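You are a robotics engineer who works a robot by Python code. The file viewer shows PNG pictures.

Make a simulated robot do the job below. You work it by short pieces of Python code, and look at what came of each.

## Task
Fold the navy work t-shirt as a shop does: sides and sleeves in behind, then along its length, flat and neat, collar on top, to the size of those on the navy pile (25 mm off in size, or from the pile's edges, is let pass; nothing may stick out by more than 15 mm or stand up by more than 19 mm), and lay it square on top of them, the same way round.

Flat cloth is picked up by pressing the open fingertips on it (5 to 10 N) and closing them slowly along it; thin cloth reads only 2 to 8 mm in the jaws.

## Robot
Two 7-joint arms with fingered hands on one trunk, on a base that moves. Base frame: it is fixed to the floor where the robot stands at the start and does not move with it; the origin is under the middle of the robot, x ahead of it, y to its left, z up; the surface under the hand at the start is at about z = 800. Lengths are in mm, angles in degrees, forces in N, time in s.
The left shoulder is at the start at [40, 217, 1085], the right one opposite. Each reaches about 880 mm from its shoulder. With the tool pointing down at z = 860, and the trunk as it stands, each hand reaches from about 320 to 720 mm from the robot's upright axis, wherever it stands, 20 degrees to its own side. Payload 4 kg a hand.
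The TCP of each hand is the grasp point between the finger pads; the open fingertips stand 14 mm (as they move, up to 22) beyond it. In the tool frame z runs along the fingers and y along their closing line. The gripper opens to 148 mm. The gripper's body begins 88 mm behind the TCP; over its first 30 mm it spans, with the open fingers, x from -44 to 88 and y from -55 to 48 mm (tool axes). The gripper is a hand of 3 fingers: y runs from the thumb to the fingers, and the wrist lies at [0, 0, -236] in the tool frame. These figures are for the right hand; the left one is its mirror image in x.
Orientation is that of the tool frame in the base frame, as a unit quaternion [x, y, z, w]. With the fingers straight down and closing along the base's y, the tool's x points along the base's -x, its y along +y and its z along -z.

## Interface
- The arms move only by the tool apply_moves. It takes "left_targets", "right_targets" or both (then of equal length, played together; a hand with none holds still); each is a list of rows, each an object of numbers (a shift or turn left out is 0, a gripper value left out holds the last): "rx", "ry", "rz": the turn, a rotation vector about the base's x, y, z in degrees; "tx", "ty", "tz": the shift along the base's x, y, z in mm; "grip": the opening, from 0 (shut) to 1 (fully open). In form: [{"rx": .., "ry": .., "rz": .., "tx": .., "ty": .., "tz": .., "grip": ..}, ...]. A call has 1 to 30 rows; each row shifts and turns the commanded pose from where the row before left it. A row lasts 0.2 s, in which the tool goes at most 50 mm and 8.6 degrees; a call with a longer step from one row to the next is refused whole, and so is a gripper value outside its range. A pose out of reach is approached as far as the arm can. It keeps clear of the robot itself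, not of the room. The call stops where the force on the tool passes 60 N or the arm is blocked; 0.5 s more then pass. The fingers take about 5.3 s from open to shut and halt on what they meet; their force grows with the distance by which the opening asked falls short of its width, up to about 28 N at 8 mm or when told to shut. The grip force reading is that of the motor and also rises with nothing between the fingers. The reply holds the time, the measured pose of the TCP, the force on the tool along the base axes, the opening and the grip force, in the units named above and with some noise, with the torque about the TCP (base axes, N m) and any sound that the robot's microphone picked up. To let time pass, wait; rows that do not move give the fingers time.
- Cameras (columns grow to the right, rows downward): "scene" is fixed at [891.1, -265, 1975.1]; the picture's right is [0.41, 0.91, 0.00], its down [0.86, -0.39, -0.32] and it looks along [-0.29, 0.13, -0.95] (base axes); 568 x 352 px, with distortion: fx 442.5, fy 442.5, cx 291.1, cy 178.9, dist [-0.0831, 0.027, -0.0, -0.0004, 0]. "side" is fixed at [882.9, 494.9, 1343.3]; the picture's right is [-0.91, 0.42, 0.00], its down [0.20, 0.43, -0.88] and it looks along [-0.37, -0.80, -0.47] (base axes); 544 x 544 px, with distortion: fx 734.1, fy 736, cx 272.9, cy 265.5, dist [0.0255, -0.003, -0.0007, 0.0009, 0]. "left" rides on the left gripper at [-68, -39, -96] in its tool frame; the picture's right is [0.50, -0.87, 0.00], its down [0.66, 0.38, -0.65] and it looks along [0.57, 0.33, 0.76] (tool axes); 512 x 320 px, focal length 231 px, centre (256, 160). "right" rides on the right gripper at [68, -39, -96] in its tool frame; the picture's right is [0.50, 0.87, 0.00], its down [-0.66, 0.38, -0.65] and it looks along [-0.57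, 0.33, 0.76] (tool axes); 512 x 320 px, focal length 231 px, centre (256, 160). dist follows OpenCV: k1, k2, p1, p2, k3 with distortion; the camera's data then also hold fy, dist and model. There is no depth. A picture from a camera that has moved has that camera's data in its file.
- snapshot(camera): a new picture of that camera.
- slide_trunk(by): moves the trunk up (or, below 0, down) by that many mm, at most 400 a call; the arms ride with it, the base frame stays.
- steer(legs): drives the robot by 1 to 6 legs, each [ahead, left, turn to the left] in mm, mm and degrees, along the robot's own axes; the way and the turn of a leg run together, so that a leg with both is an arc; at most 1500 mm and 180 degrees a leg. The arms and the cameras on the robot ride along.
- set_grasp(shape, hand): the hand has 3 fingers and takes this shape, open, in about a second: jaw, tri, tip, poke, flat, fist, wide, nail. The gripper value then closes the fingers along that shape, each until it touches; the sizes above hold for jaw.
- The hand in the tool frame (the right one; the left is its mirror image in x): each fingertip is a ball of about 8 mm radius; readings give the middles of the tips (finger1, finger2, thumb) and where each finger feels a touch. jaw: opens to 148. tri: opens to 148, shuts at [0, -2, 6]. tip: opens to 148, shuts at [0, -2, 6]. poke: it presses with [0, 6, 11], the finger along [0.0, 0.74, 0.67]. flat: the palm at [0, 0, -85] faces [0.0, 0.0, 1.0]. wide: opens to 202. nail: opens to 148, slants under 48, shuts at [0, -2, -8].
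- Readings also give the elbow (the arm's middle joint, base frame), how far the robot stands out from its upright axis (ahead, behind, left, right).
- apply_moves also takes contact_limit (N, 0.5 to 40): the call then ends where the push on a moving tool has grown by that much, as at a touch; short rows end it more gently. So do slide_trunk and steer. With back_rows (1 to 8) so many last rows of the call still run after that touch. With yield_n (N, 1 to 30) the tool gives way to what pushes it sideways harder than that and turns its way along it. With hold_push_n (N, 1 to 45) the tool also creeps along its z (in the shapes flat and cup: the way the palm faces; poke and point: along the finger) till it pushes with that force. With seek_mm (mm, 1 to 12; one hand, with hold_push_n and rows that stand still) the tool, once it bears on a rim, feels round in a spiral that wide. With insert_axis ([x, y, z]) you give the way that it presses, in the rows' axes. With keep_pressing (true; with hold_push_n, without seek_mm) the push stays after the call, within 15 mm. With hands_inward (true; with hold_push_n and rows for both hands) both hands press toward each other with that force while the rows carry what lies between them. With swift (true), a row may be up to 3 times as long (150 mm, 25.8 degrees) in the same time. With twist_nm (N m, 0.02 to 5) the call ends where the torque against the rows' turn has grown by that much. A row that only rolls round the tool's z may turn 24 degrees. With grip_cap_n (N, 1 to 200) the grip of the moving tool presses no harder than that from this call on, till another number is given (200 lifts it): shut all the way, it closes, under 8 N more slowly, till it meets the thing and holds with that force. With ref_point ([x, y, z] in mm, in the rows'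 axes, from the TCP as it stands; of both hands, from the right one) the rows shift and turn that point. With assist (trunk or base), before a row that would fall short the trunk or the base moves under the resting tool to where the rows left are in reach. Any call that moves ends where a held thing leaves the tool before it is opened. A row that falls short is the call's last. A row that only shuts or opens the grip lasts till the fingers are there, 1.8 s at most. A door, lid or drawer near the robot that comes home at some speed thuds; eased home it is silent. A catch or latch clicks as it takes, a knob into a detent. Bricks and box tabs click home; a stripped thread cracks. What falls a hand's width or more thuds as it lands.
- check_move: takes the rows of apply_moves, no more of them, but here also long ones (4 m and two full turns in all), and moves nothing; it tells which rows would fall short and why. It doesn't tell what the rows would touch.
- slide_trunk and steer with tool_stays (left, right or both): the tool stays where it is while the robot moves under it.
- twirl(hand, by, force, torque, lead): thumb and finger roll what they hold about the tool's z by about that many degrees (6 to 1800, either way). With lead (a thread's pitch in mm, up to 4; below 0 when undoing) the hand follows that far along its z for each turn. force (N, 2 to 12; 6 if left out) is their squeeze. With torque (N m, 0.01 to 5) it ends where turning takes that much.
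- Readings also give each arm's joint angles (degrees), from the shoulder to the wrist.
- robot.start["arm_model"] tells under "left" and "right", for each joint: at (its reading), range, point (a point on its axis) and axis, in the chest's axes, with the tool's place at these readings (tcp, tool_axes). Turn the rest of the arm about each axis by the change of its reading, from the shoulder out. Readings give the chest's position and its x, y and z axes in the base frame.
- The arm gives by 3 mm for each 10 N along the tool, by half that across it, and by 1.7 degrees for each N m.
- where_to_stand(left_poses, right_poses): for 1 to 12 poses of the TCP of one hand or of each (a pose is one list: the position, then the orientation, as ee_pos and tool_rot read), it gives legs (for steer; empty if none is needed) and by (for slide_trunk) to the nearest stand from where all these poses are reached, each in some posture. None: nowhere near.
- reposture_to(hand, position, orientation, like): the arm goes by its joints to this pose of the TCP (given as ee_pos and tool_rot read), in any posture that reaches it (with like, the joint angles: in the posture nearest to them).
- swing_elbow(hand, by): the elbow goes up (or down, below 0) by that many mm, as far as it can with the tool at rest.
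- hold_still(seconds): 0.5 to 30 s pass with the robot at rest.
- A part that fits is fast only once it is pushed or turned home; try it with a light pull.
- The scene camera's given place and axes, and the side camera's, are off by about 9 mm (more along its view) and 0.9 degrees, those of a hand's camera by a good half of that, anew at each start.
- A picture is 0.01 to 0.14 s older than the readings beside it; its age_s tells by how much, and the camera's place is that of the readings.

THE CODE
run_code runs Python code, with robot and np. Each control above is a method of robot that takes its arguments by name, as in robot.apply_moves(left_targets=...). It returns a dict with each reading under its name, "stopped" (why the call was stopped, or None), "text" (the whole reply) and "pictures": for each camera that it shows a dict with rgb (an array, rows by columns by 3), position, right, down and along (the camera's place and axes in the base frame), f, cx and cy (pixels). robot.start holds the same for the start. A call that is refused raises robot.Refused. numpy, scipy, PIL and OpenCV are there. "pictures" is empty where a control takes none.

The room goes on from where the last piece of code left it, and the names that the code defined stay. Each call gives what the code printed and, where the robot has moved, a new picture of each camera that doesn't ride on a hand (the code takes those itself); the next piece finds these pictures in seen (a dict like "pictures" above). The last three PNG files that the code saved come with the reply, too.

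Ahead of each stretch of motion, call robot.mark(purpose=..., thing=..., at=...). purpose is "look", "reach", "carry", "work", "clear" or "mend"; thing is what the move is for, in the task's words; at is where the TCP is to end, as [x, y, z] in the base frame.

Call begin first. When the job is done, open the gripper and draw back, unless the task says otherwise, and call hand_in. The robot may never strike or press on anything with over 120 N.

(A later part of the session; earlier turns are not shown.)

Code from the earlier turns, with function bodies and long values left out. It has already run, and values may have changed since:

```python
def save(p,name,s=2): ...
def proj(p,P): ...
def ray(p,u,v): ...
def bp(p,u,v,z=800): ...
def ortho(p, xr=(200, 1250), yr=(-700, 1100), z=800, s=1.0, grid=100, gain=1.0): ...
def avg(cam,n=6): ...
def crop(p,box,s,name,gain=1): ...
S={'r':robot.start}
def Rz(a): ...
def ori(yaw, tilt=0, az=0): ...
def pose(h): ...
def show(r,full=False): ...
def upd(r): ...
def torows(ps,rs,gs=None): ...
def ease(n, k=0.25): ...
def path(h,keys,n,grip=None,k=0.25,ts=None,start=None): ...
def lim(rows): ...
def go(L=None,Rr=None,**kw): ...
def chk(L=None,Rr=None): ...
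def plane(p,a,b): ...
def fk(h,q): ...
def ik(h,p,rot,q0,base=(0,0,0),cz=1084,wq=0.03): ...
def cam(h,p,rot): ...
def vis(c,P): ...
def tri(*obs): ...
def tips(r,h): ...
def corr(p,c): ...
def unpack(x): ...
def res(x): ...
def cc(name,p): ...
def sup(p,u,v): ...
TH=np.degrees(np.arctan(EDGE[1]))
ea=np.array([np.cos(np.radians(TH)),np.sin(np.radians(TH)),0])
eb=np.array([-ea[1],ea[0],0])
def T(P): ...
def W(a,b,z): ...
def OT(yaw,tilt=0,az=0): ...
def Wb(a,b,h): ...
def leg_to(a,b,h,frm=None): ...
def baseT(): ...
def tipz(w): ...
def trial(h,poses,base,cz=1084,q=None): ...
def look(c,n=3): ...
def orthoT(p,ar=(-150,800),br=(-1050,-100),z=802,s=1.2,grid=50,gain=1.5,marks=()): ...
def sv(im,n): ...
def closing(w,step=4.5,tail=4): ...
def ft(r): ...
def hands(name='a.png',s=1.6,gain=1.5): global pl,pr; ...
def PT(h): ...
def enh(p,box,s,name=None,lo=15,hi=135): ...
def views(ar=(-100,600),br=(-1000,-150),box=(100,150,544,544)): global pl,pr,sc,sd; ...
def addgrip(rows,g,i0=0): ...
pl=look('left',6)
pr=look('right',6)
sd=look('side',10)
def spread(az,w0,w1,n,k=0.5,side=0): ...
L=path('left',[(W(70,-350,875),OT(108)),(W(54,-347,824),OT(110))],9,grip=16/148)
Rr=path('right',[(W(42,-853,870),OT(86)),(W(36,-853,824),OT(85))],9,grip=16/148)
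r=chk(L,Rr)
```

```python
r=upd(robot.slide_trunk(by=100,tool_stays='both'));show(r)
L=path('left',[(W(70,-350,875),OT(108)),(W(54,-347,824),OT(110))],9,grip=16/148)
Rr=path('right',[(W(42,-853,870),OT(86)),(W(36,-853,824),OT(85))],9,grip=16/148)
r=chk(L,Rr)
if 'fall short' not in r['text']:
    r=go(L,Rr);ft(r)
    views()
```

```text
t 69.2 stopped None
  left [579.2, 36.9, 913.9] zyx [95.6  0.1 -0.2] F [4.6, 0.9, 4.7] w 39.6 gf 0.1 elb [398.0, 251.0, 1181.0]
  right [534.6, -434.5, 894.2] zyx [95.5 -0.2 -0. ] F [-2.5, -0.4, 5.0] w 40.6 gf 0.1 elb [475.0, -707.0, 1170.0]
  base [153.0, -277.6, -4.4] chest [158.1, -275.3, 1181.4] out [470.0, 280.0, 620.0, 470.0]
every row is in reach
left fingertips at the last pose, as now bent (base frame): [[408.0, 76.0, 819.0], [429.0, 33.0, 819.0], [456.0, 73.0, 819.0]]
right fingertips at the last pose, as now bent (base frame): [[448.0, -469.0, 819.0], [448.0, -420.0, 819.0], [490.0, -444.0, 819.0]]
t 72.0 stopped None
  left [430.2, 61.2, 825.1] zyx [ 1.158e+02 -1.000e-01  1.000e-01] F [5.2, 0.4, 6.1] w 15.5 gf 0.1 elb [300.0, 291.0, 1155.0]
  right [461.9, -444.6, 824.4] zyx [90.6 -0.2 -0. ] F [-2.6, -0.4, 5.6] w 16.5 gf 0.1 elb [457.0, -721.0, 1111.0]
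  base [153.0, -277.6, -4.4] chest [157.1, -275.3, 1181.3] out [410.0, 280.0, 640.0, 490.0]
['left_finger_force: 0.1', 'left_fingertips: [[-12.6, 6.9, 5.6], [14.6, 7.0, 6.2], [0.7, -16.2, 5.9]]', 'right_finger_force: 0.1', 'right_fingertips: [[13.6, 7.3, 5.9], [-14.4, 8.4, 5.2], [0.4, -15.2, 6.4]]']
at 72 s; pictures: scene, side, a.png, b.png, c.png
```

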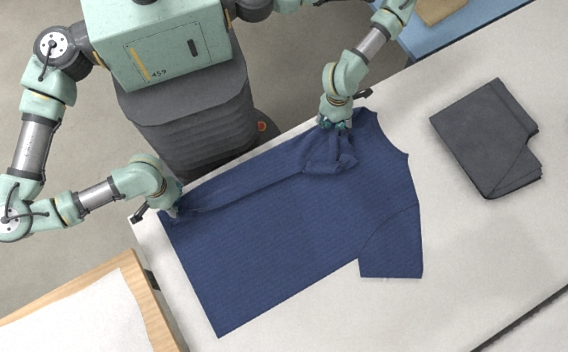

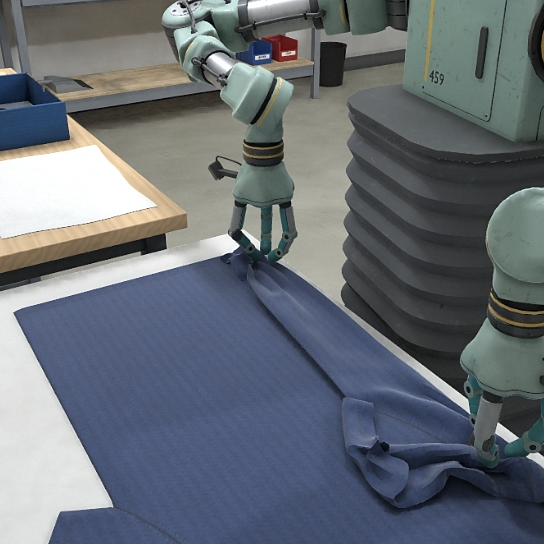

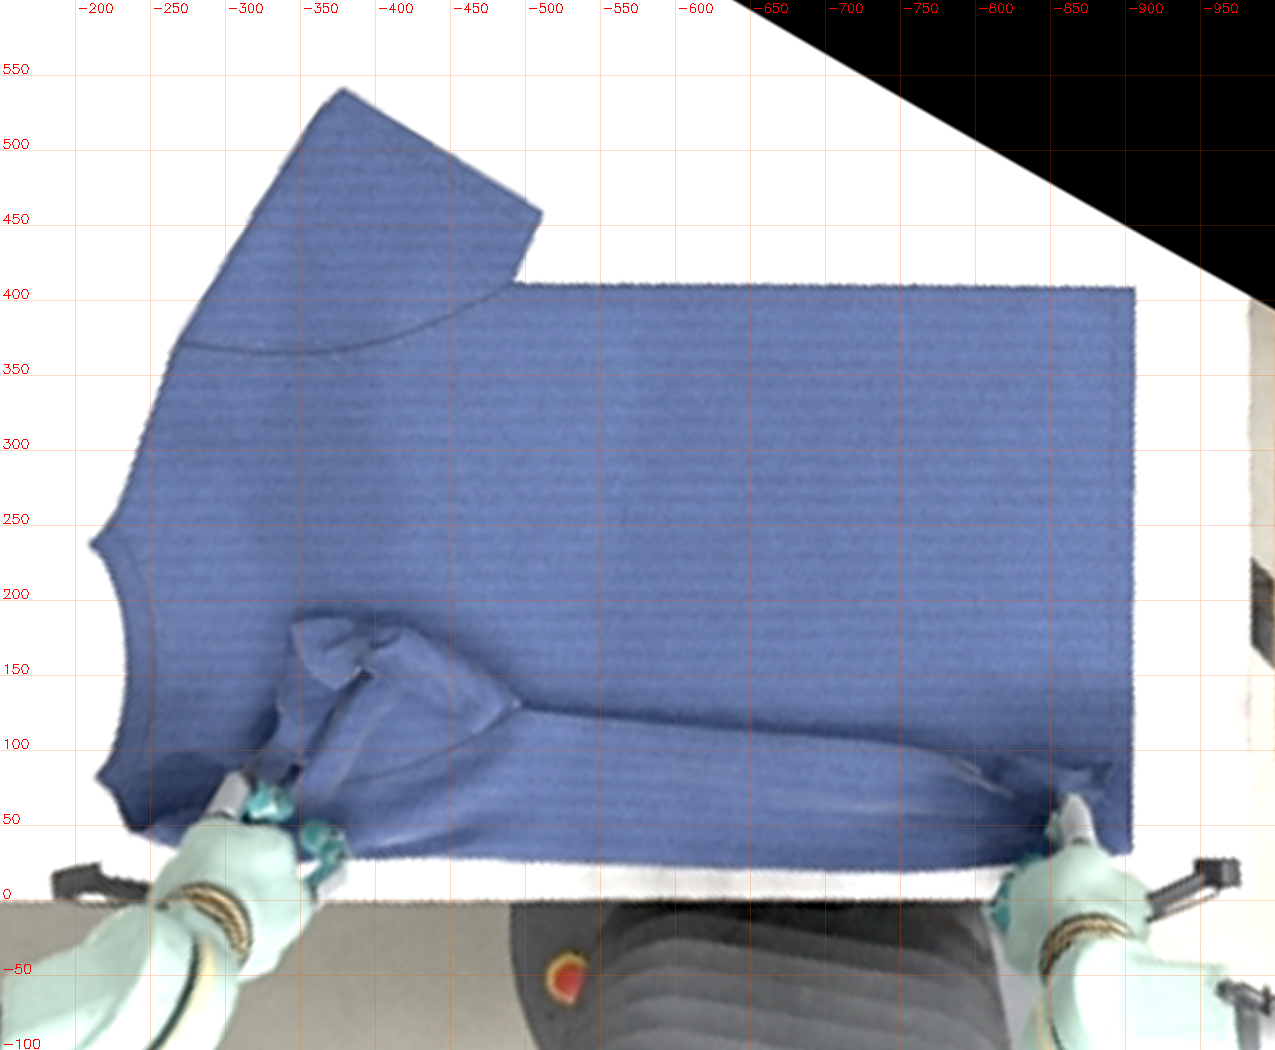

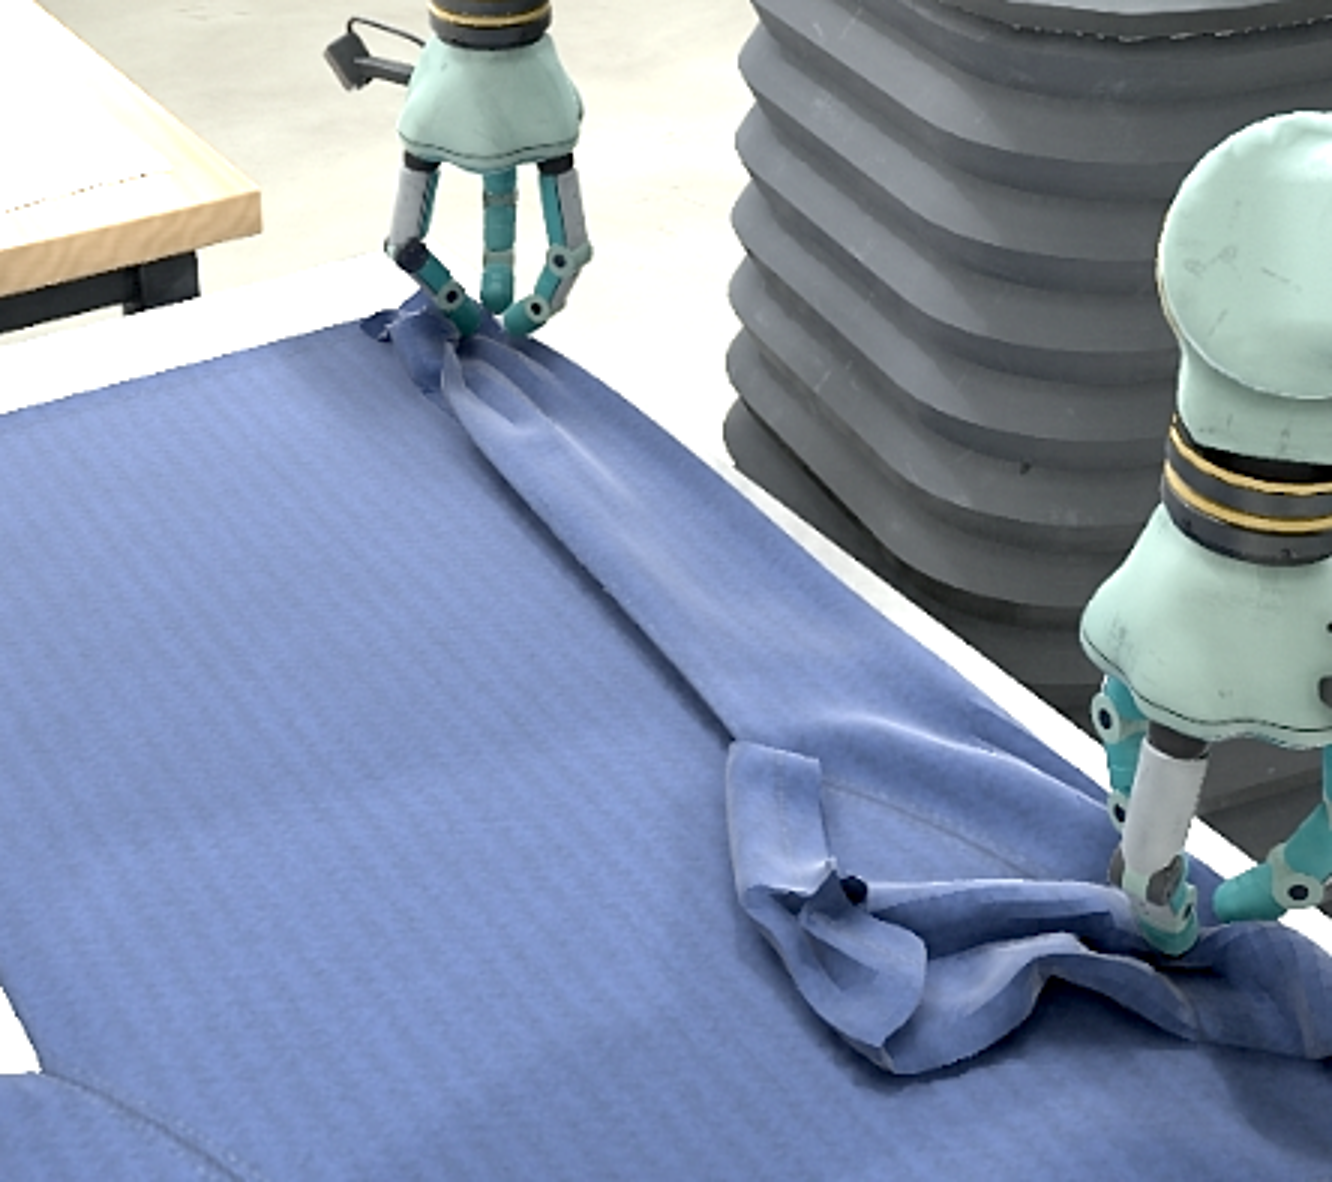

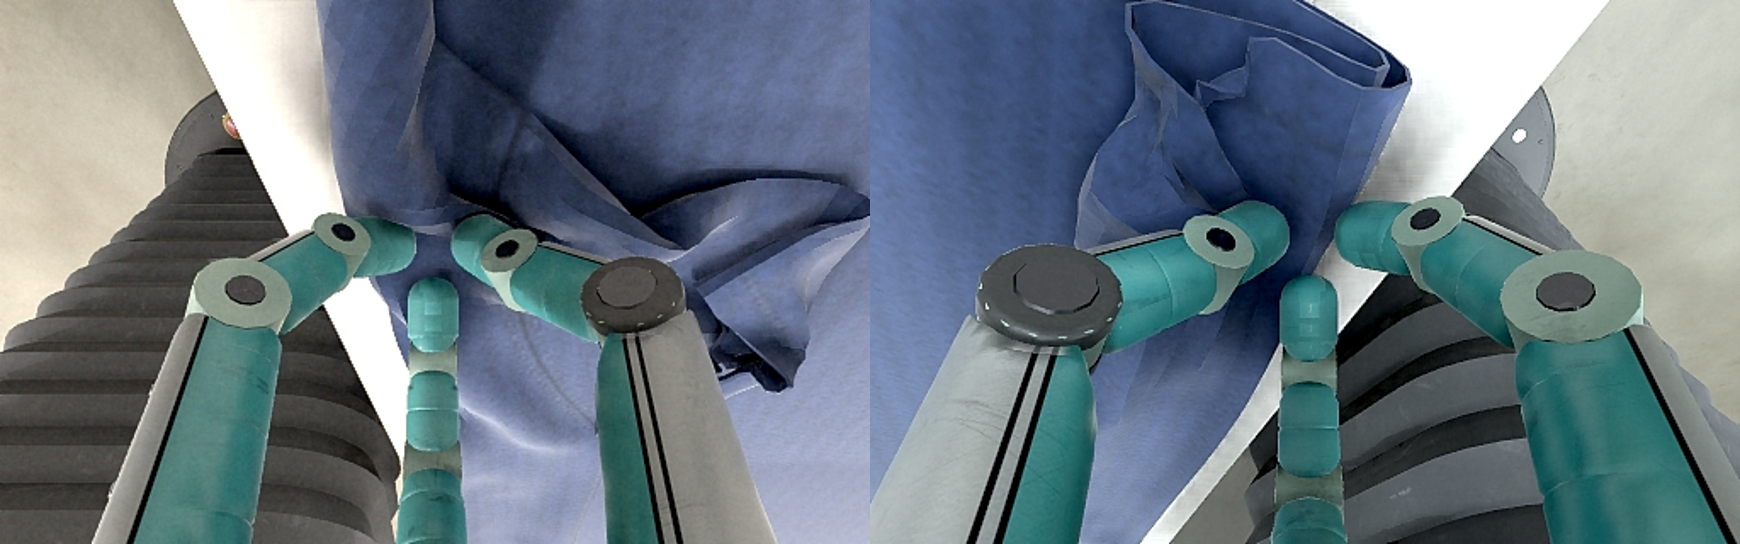

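```python
L=[dict(tz=-2),dict(tz=-2),{},{}]+spread(20,16,148,25)
Rr=[dict(tx=9,ty=1,tz=-1),dict(tz=-3),{},{}]+spread(-8,16,116,25)
r=go(L,Rr,hold_push_n=10);ft(r);views()
```

```text
t 78.5 stopped None
  left [460.5, 75.4, 815.3] zyx [115.7   0.5   0.4] F [4.9, 0.4, 8.6] w 147.8 gf 0.0 elb [306.0, 289.0, 1153.0]
  right [496.3, -443.4, 815.5] zyx [90.6 -0.1 -0.7] F [-3.4, -0.6, 8.5] w 117.2 gf 0.0 elb [460.0, -716.0, 1110.0]
  base [153.0, -277.7, -4.4] chest [156.5, -275.3, 1181.3] out [440.0, 280.0, 640.0, 480.0]
['left_finger_force: 0.0', 'left_fingertips: [[-70.9, 40.7, 5.5], [74.1, 43.4, 4.6], [0.0, -82.5, 6.5]]', 'right_finger_force: 0.0', 'right_fingertips: [[56.6, 33.0, 6.2], [-56.7, 33.1, 6.5], [0.2, -68.8, 5.2]]']
at 79 s; pictures: scene, side, a.png, b.png, c.png
```

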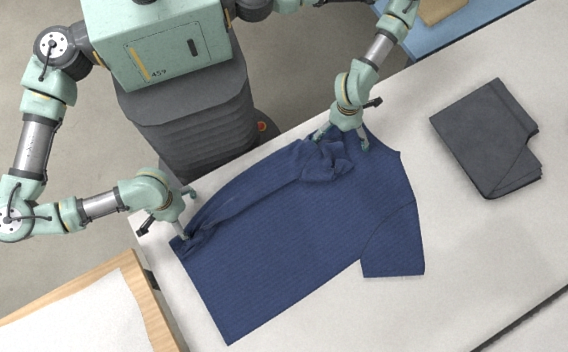

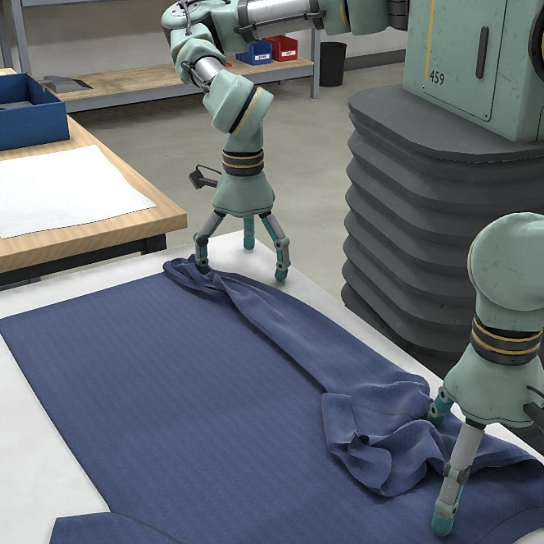

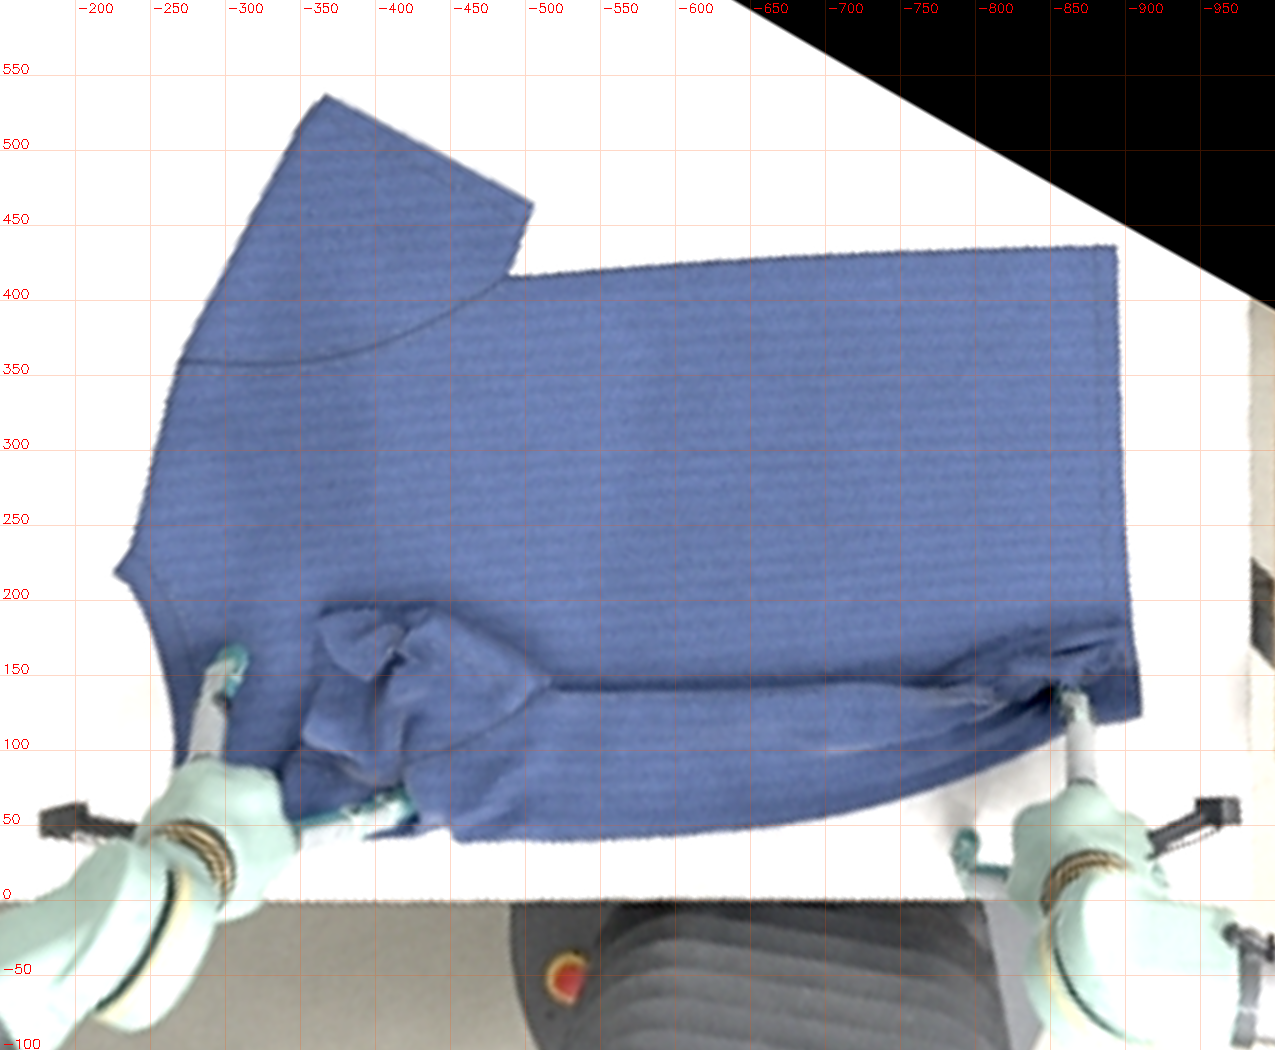

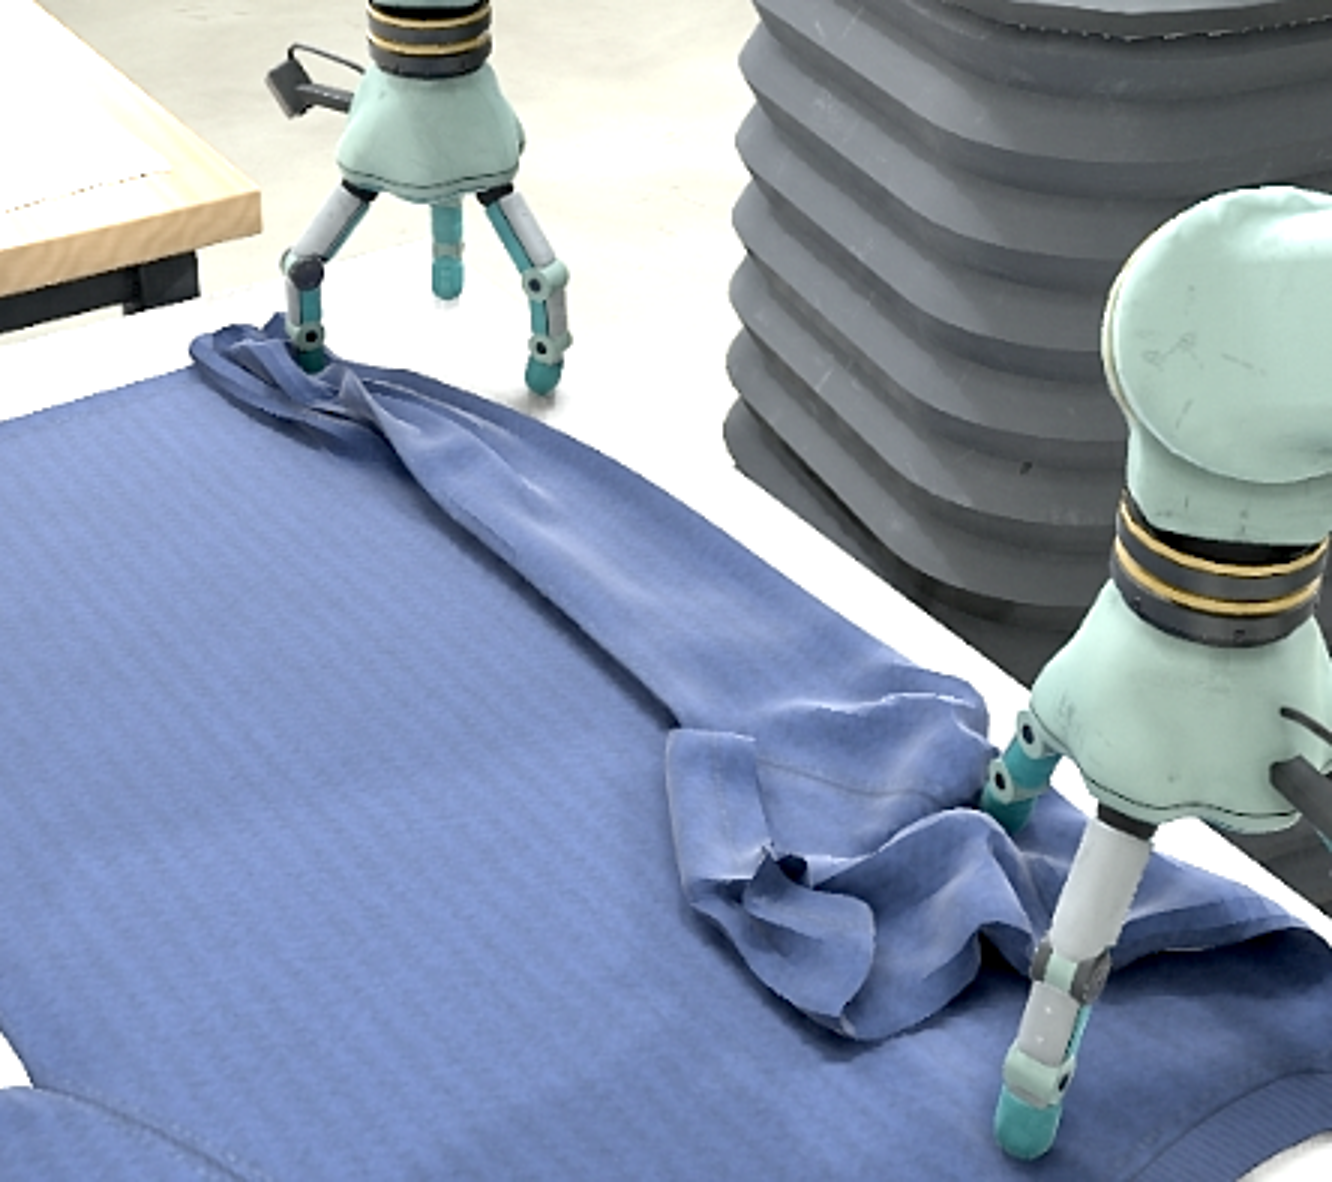

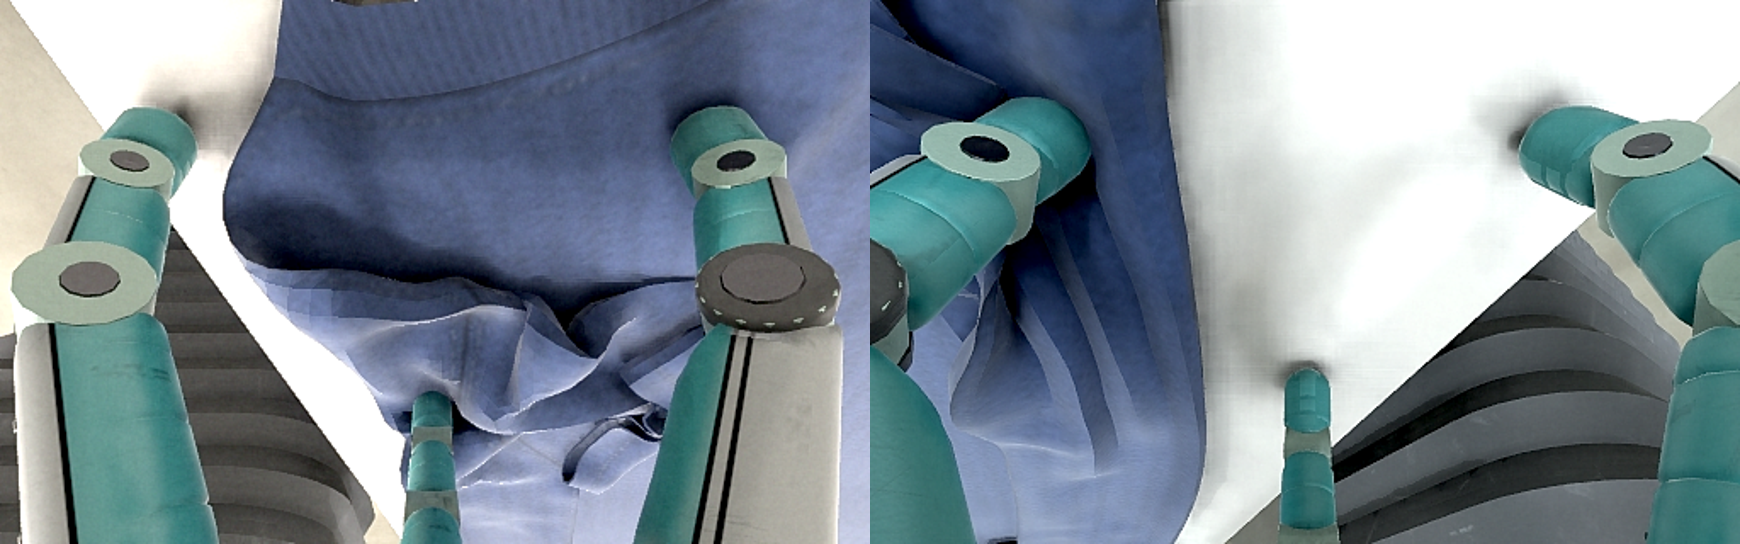

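```python
print(PT('left'),PT('right'),T(tips(S['r'],'left')).round(),T(tips(S['r'],'right')).round())
robot.mark(purpose='mend',thing='navy work t-shirt (pull the near fold straight again)',at=[float(v) for v in W(75,-280,816)])
n=17
dL=(-10*ea+56*eb)/n; dR=(-54*ea+2*eb)/n
L=[dict(tx=float(dL[0]),ty=float(dL[1])) for i in range(n)]
Rr=[dict(tx=float(dR[0]),ty=float(dR[1]),grip=float((116-(116-30)*(i+1)/n)/148)) for i in range(n)]
r=chk(L,Rr)
if 'fall short' not in r['text']:
    r=go(L,Rr,hold_push_n=9.5);ft(r);views()
```

```text
[  85.24039208 -335.46287051  815.3       ] [  70.49201422 -855.28742298  815.5       ] [[  23. -283.  809.]
 [  70. -420.  812.]
 [ 163. -307.  808.]] [[  33. -909.  809.]
 [  42. -796.  809.]
 [ 139. -861.  811.]]
every row is in reach
left fingertips at the last pose, as now bent (base frame): [[378.0, 176.0, 809.0], [439.0, 45.0, 810.0], [520.0, 166.0, 809.0]]
right fingertips at the last pose, as now bent (base frame): [[409.0, -504.0, 808.0], [408.0, -390.0, 808.0], [511.0, -446.0, 809.0]]
t 82.7 stopped None
  left [446.5, 128.6, 815.8] zyx [115.8   0.7   0.4] F [5.8, -0.6, 9.1] w 146.2 gf 0.1 elb [254.0, 300.0, 1170.0]
  right [442.6, -446.8, 816.5] zyx [90.8 -0.1 -0.4] F [-0.9, 1.0, 9.3] w 30.4 gf 0.0 elb [452.0, -723.0, 1100.0]
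  base [153.0, -277.6, -4.4] chest [156.7, -275.2, 1181.3] out [410.0, 280.0, 650.0, 490.0]
['left_finger_force: 0.1', 'left_fingertips: [[-70.9, 40.7, 5.5], [69.9, 40.3, 5.3], [-0.1, -81.7, 5.0]]', 'right_finger_force: 0.0', 'right_fingertips: [[14.8, 9.0, 4.3], [-15.2, 9.0, 3.6], [-0.2, -21.2, 4.0]]']
at 83 s; pictures: scene, side, a.png, b.png, c.png
```

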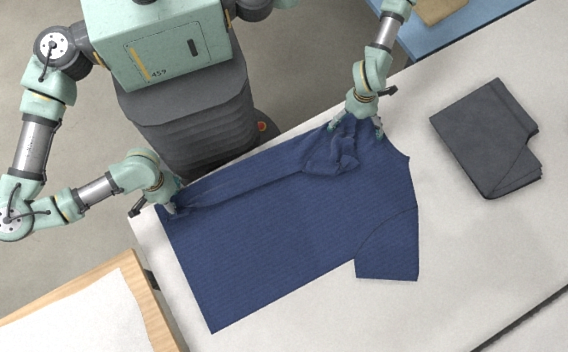

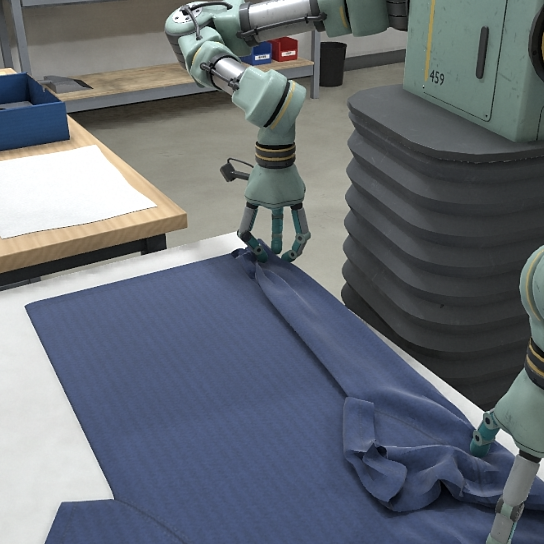

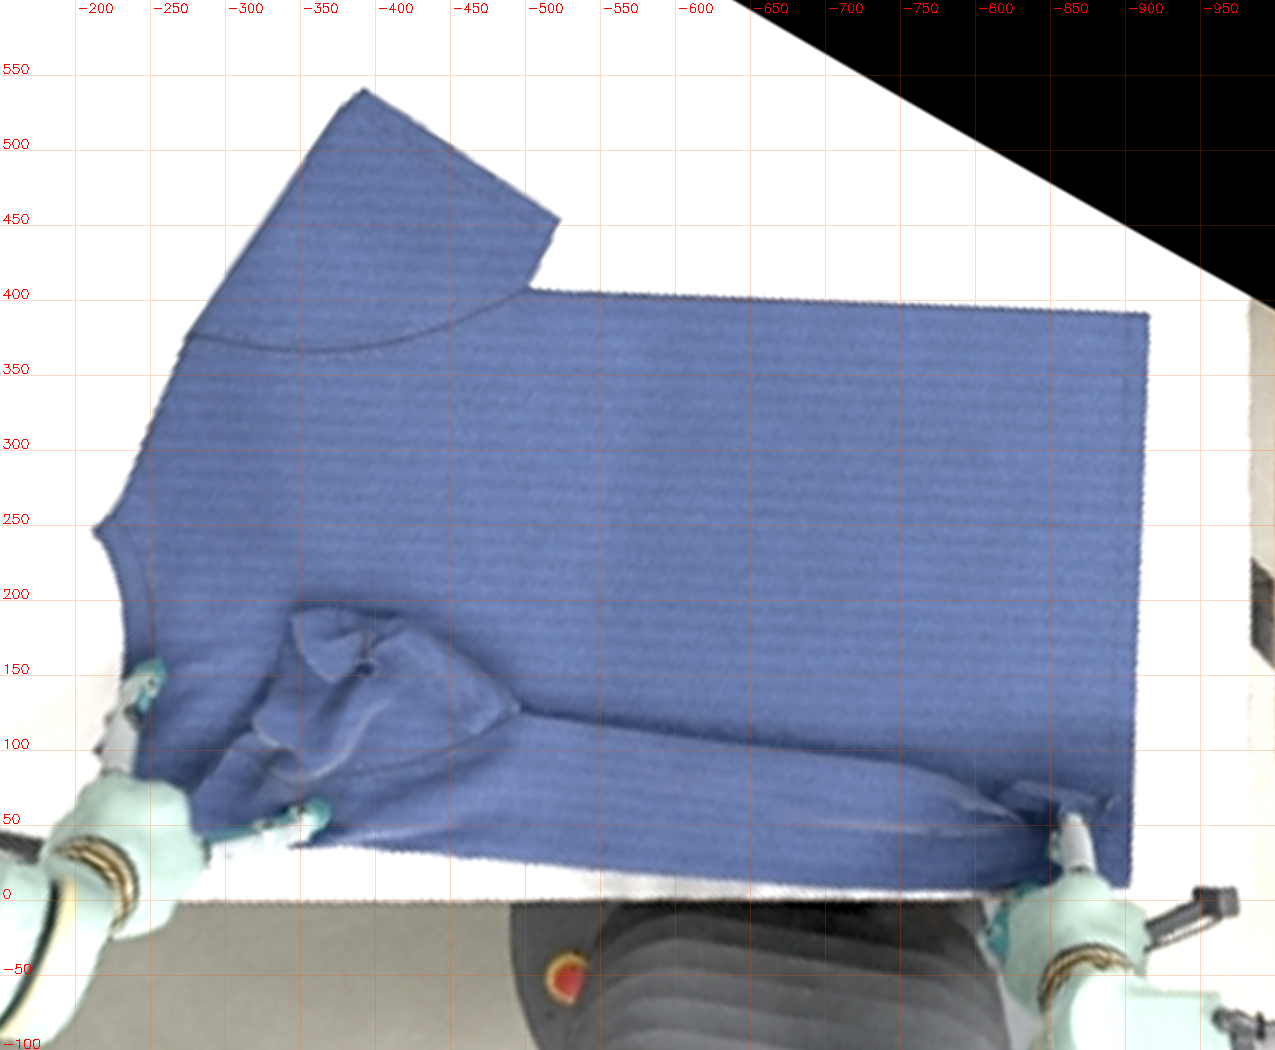

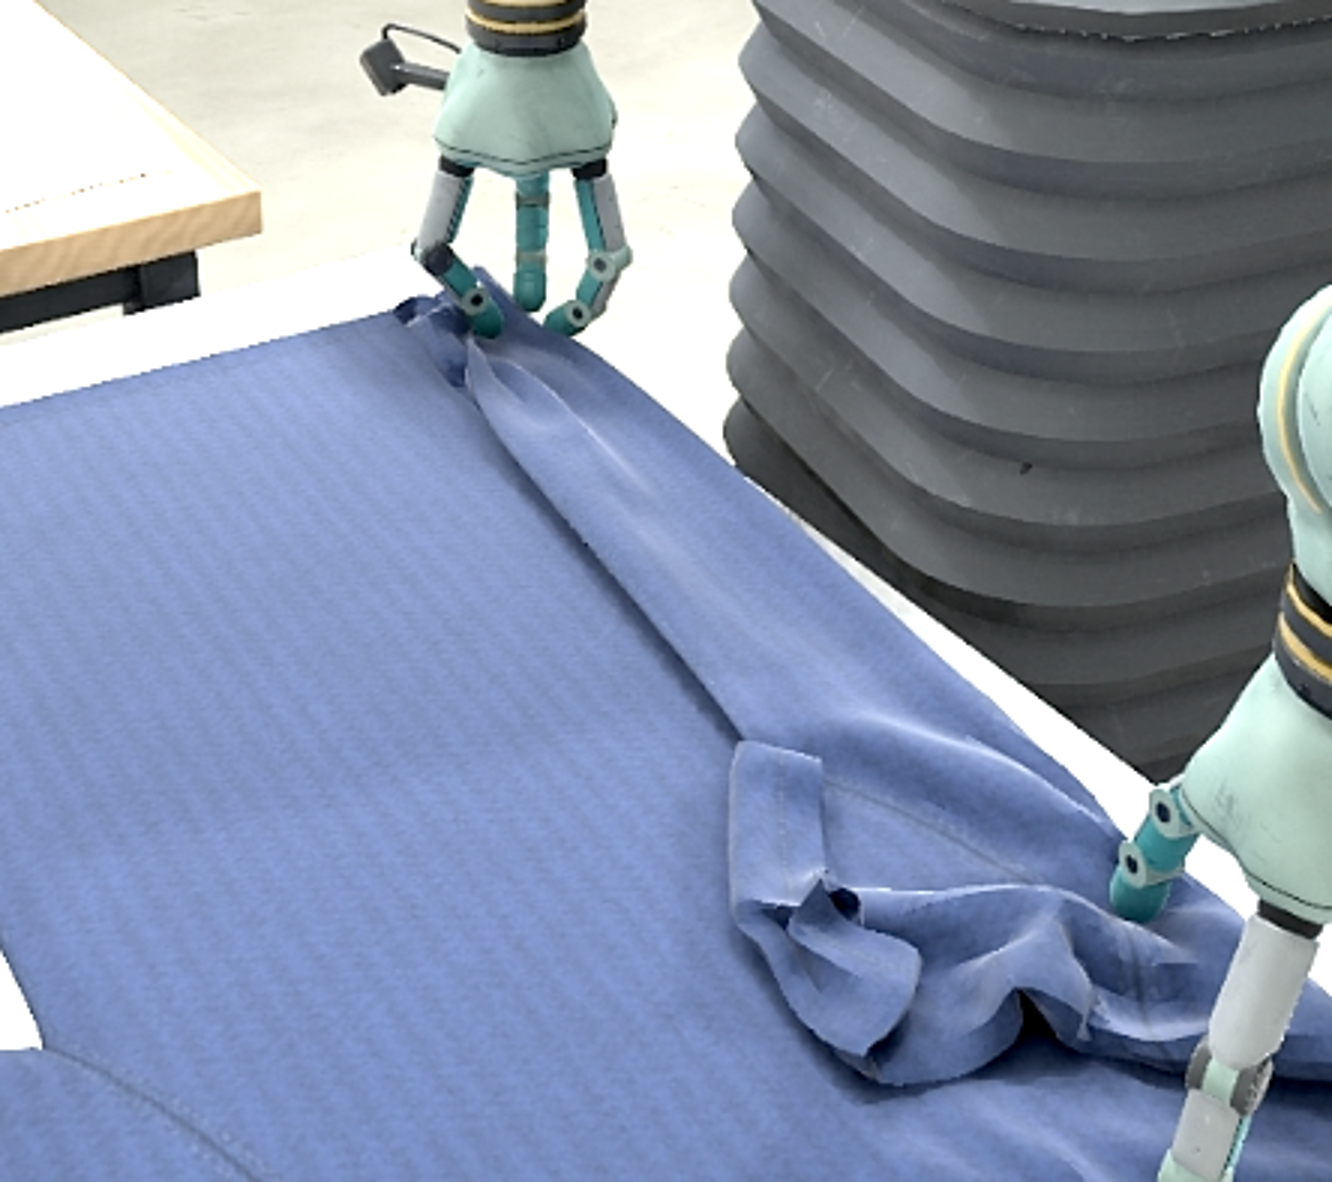

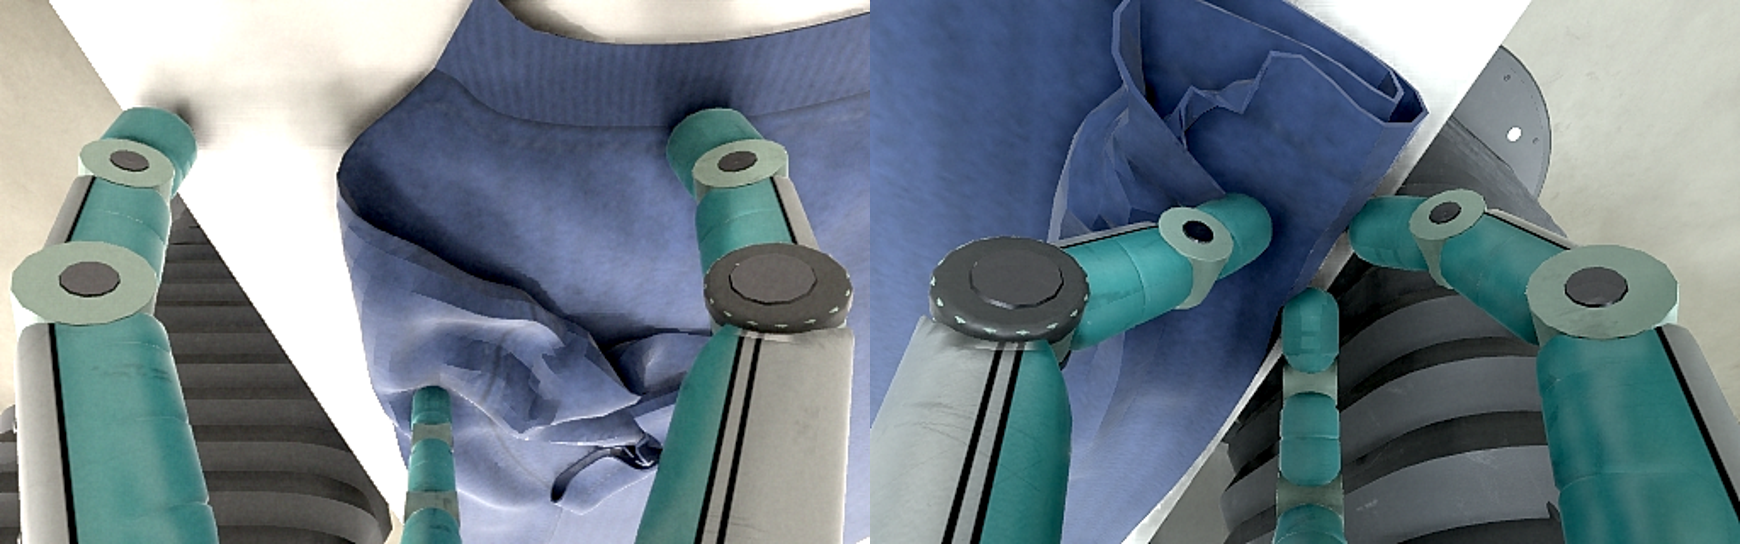

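```python
robot.mark(purpose='mend',thing='navy work t-shirt (hem corner and cuff turned back)',at=[float(v) for v in W(48,-860,868)])
L=path('left',[(W(75,-279,850),OT(112)),(W(75,-285,885),OT(125))],7)
L=addgrip(L,60/148,2)
Rr=path('right',[(W(18,-853,845),OT(85)),(W(48,-860,868),OT(75))],7)
Rr=addgrip(Rr,34/148,2)
r=chk(L,Rr)
if 'fall short' not in r['text']:
    r=go(L,Rr);views()
    sv(np.hstack([enh(pl,(200,0,512,320),3,hi=140),enh(pr,(130,0,380,320),3,lo=20,hi=160)]),'c.png')
    sv(np.hstack([enh(sd,(330,390,544,530),5,hi=130),enh(sd,(205,230,305,330),7,hi=130)]),'b.png')
```

```text
every row is in reach
left fingertips at the last pose, as now bent (base frame): [[367.0, 154.0, 878.0], [459.0, 46.0, 876.0], [507.0, 180.0, 879.0]]
right fingertips at the last pose, as now bent (base frame): [[460.0, -466.0, 862.0], [466.0, -431.0, 862.0], [494.0, -454.0, 861.0]]
t 85.2 stopped None
  left [444.8, 126.4, 883.0] zyx [130.3  -0.5  -0.3] F [5.2, 0.6, 5.4] w 62.0 gf 4.4 elb [236.0, 302.0, 1181.0]
  right [473.1, -450.5, 866.9] zyx [80.3  0.2  0.5] F [-2.6, 0.0, 4.6] w 34.3 gf 0.0 elb [455.0, -728.0, 1131.0]
  base [153.0, -277.6, -4.4] chest [157.0, -275.0, 1181.3] out [410.0, 280.0, 650.0, 490.0]
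at 85 s; pictures: scene, side, a.png, c.png, b.png
```

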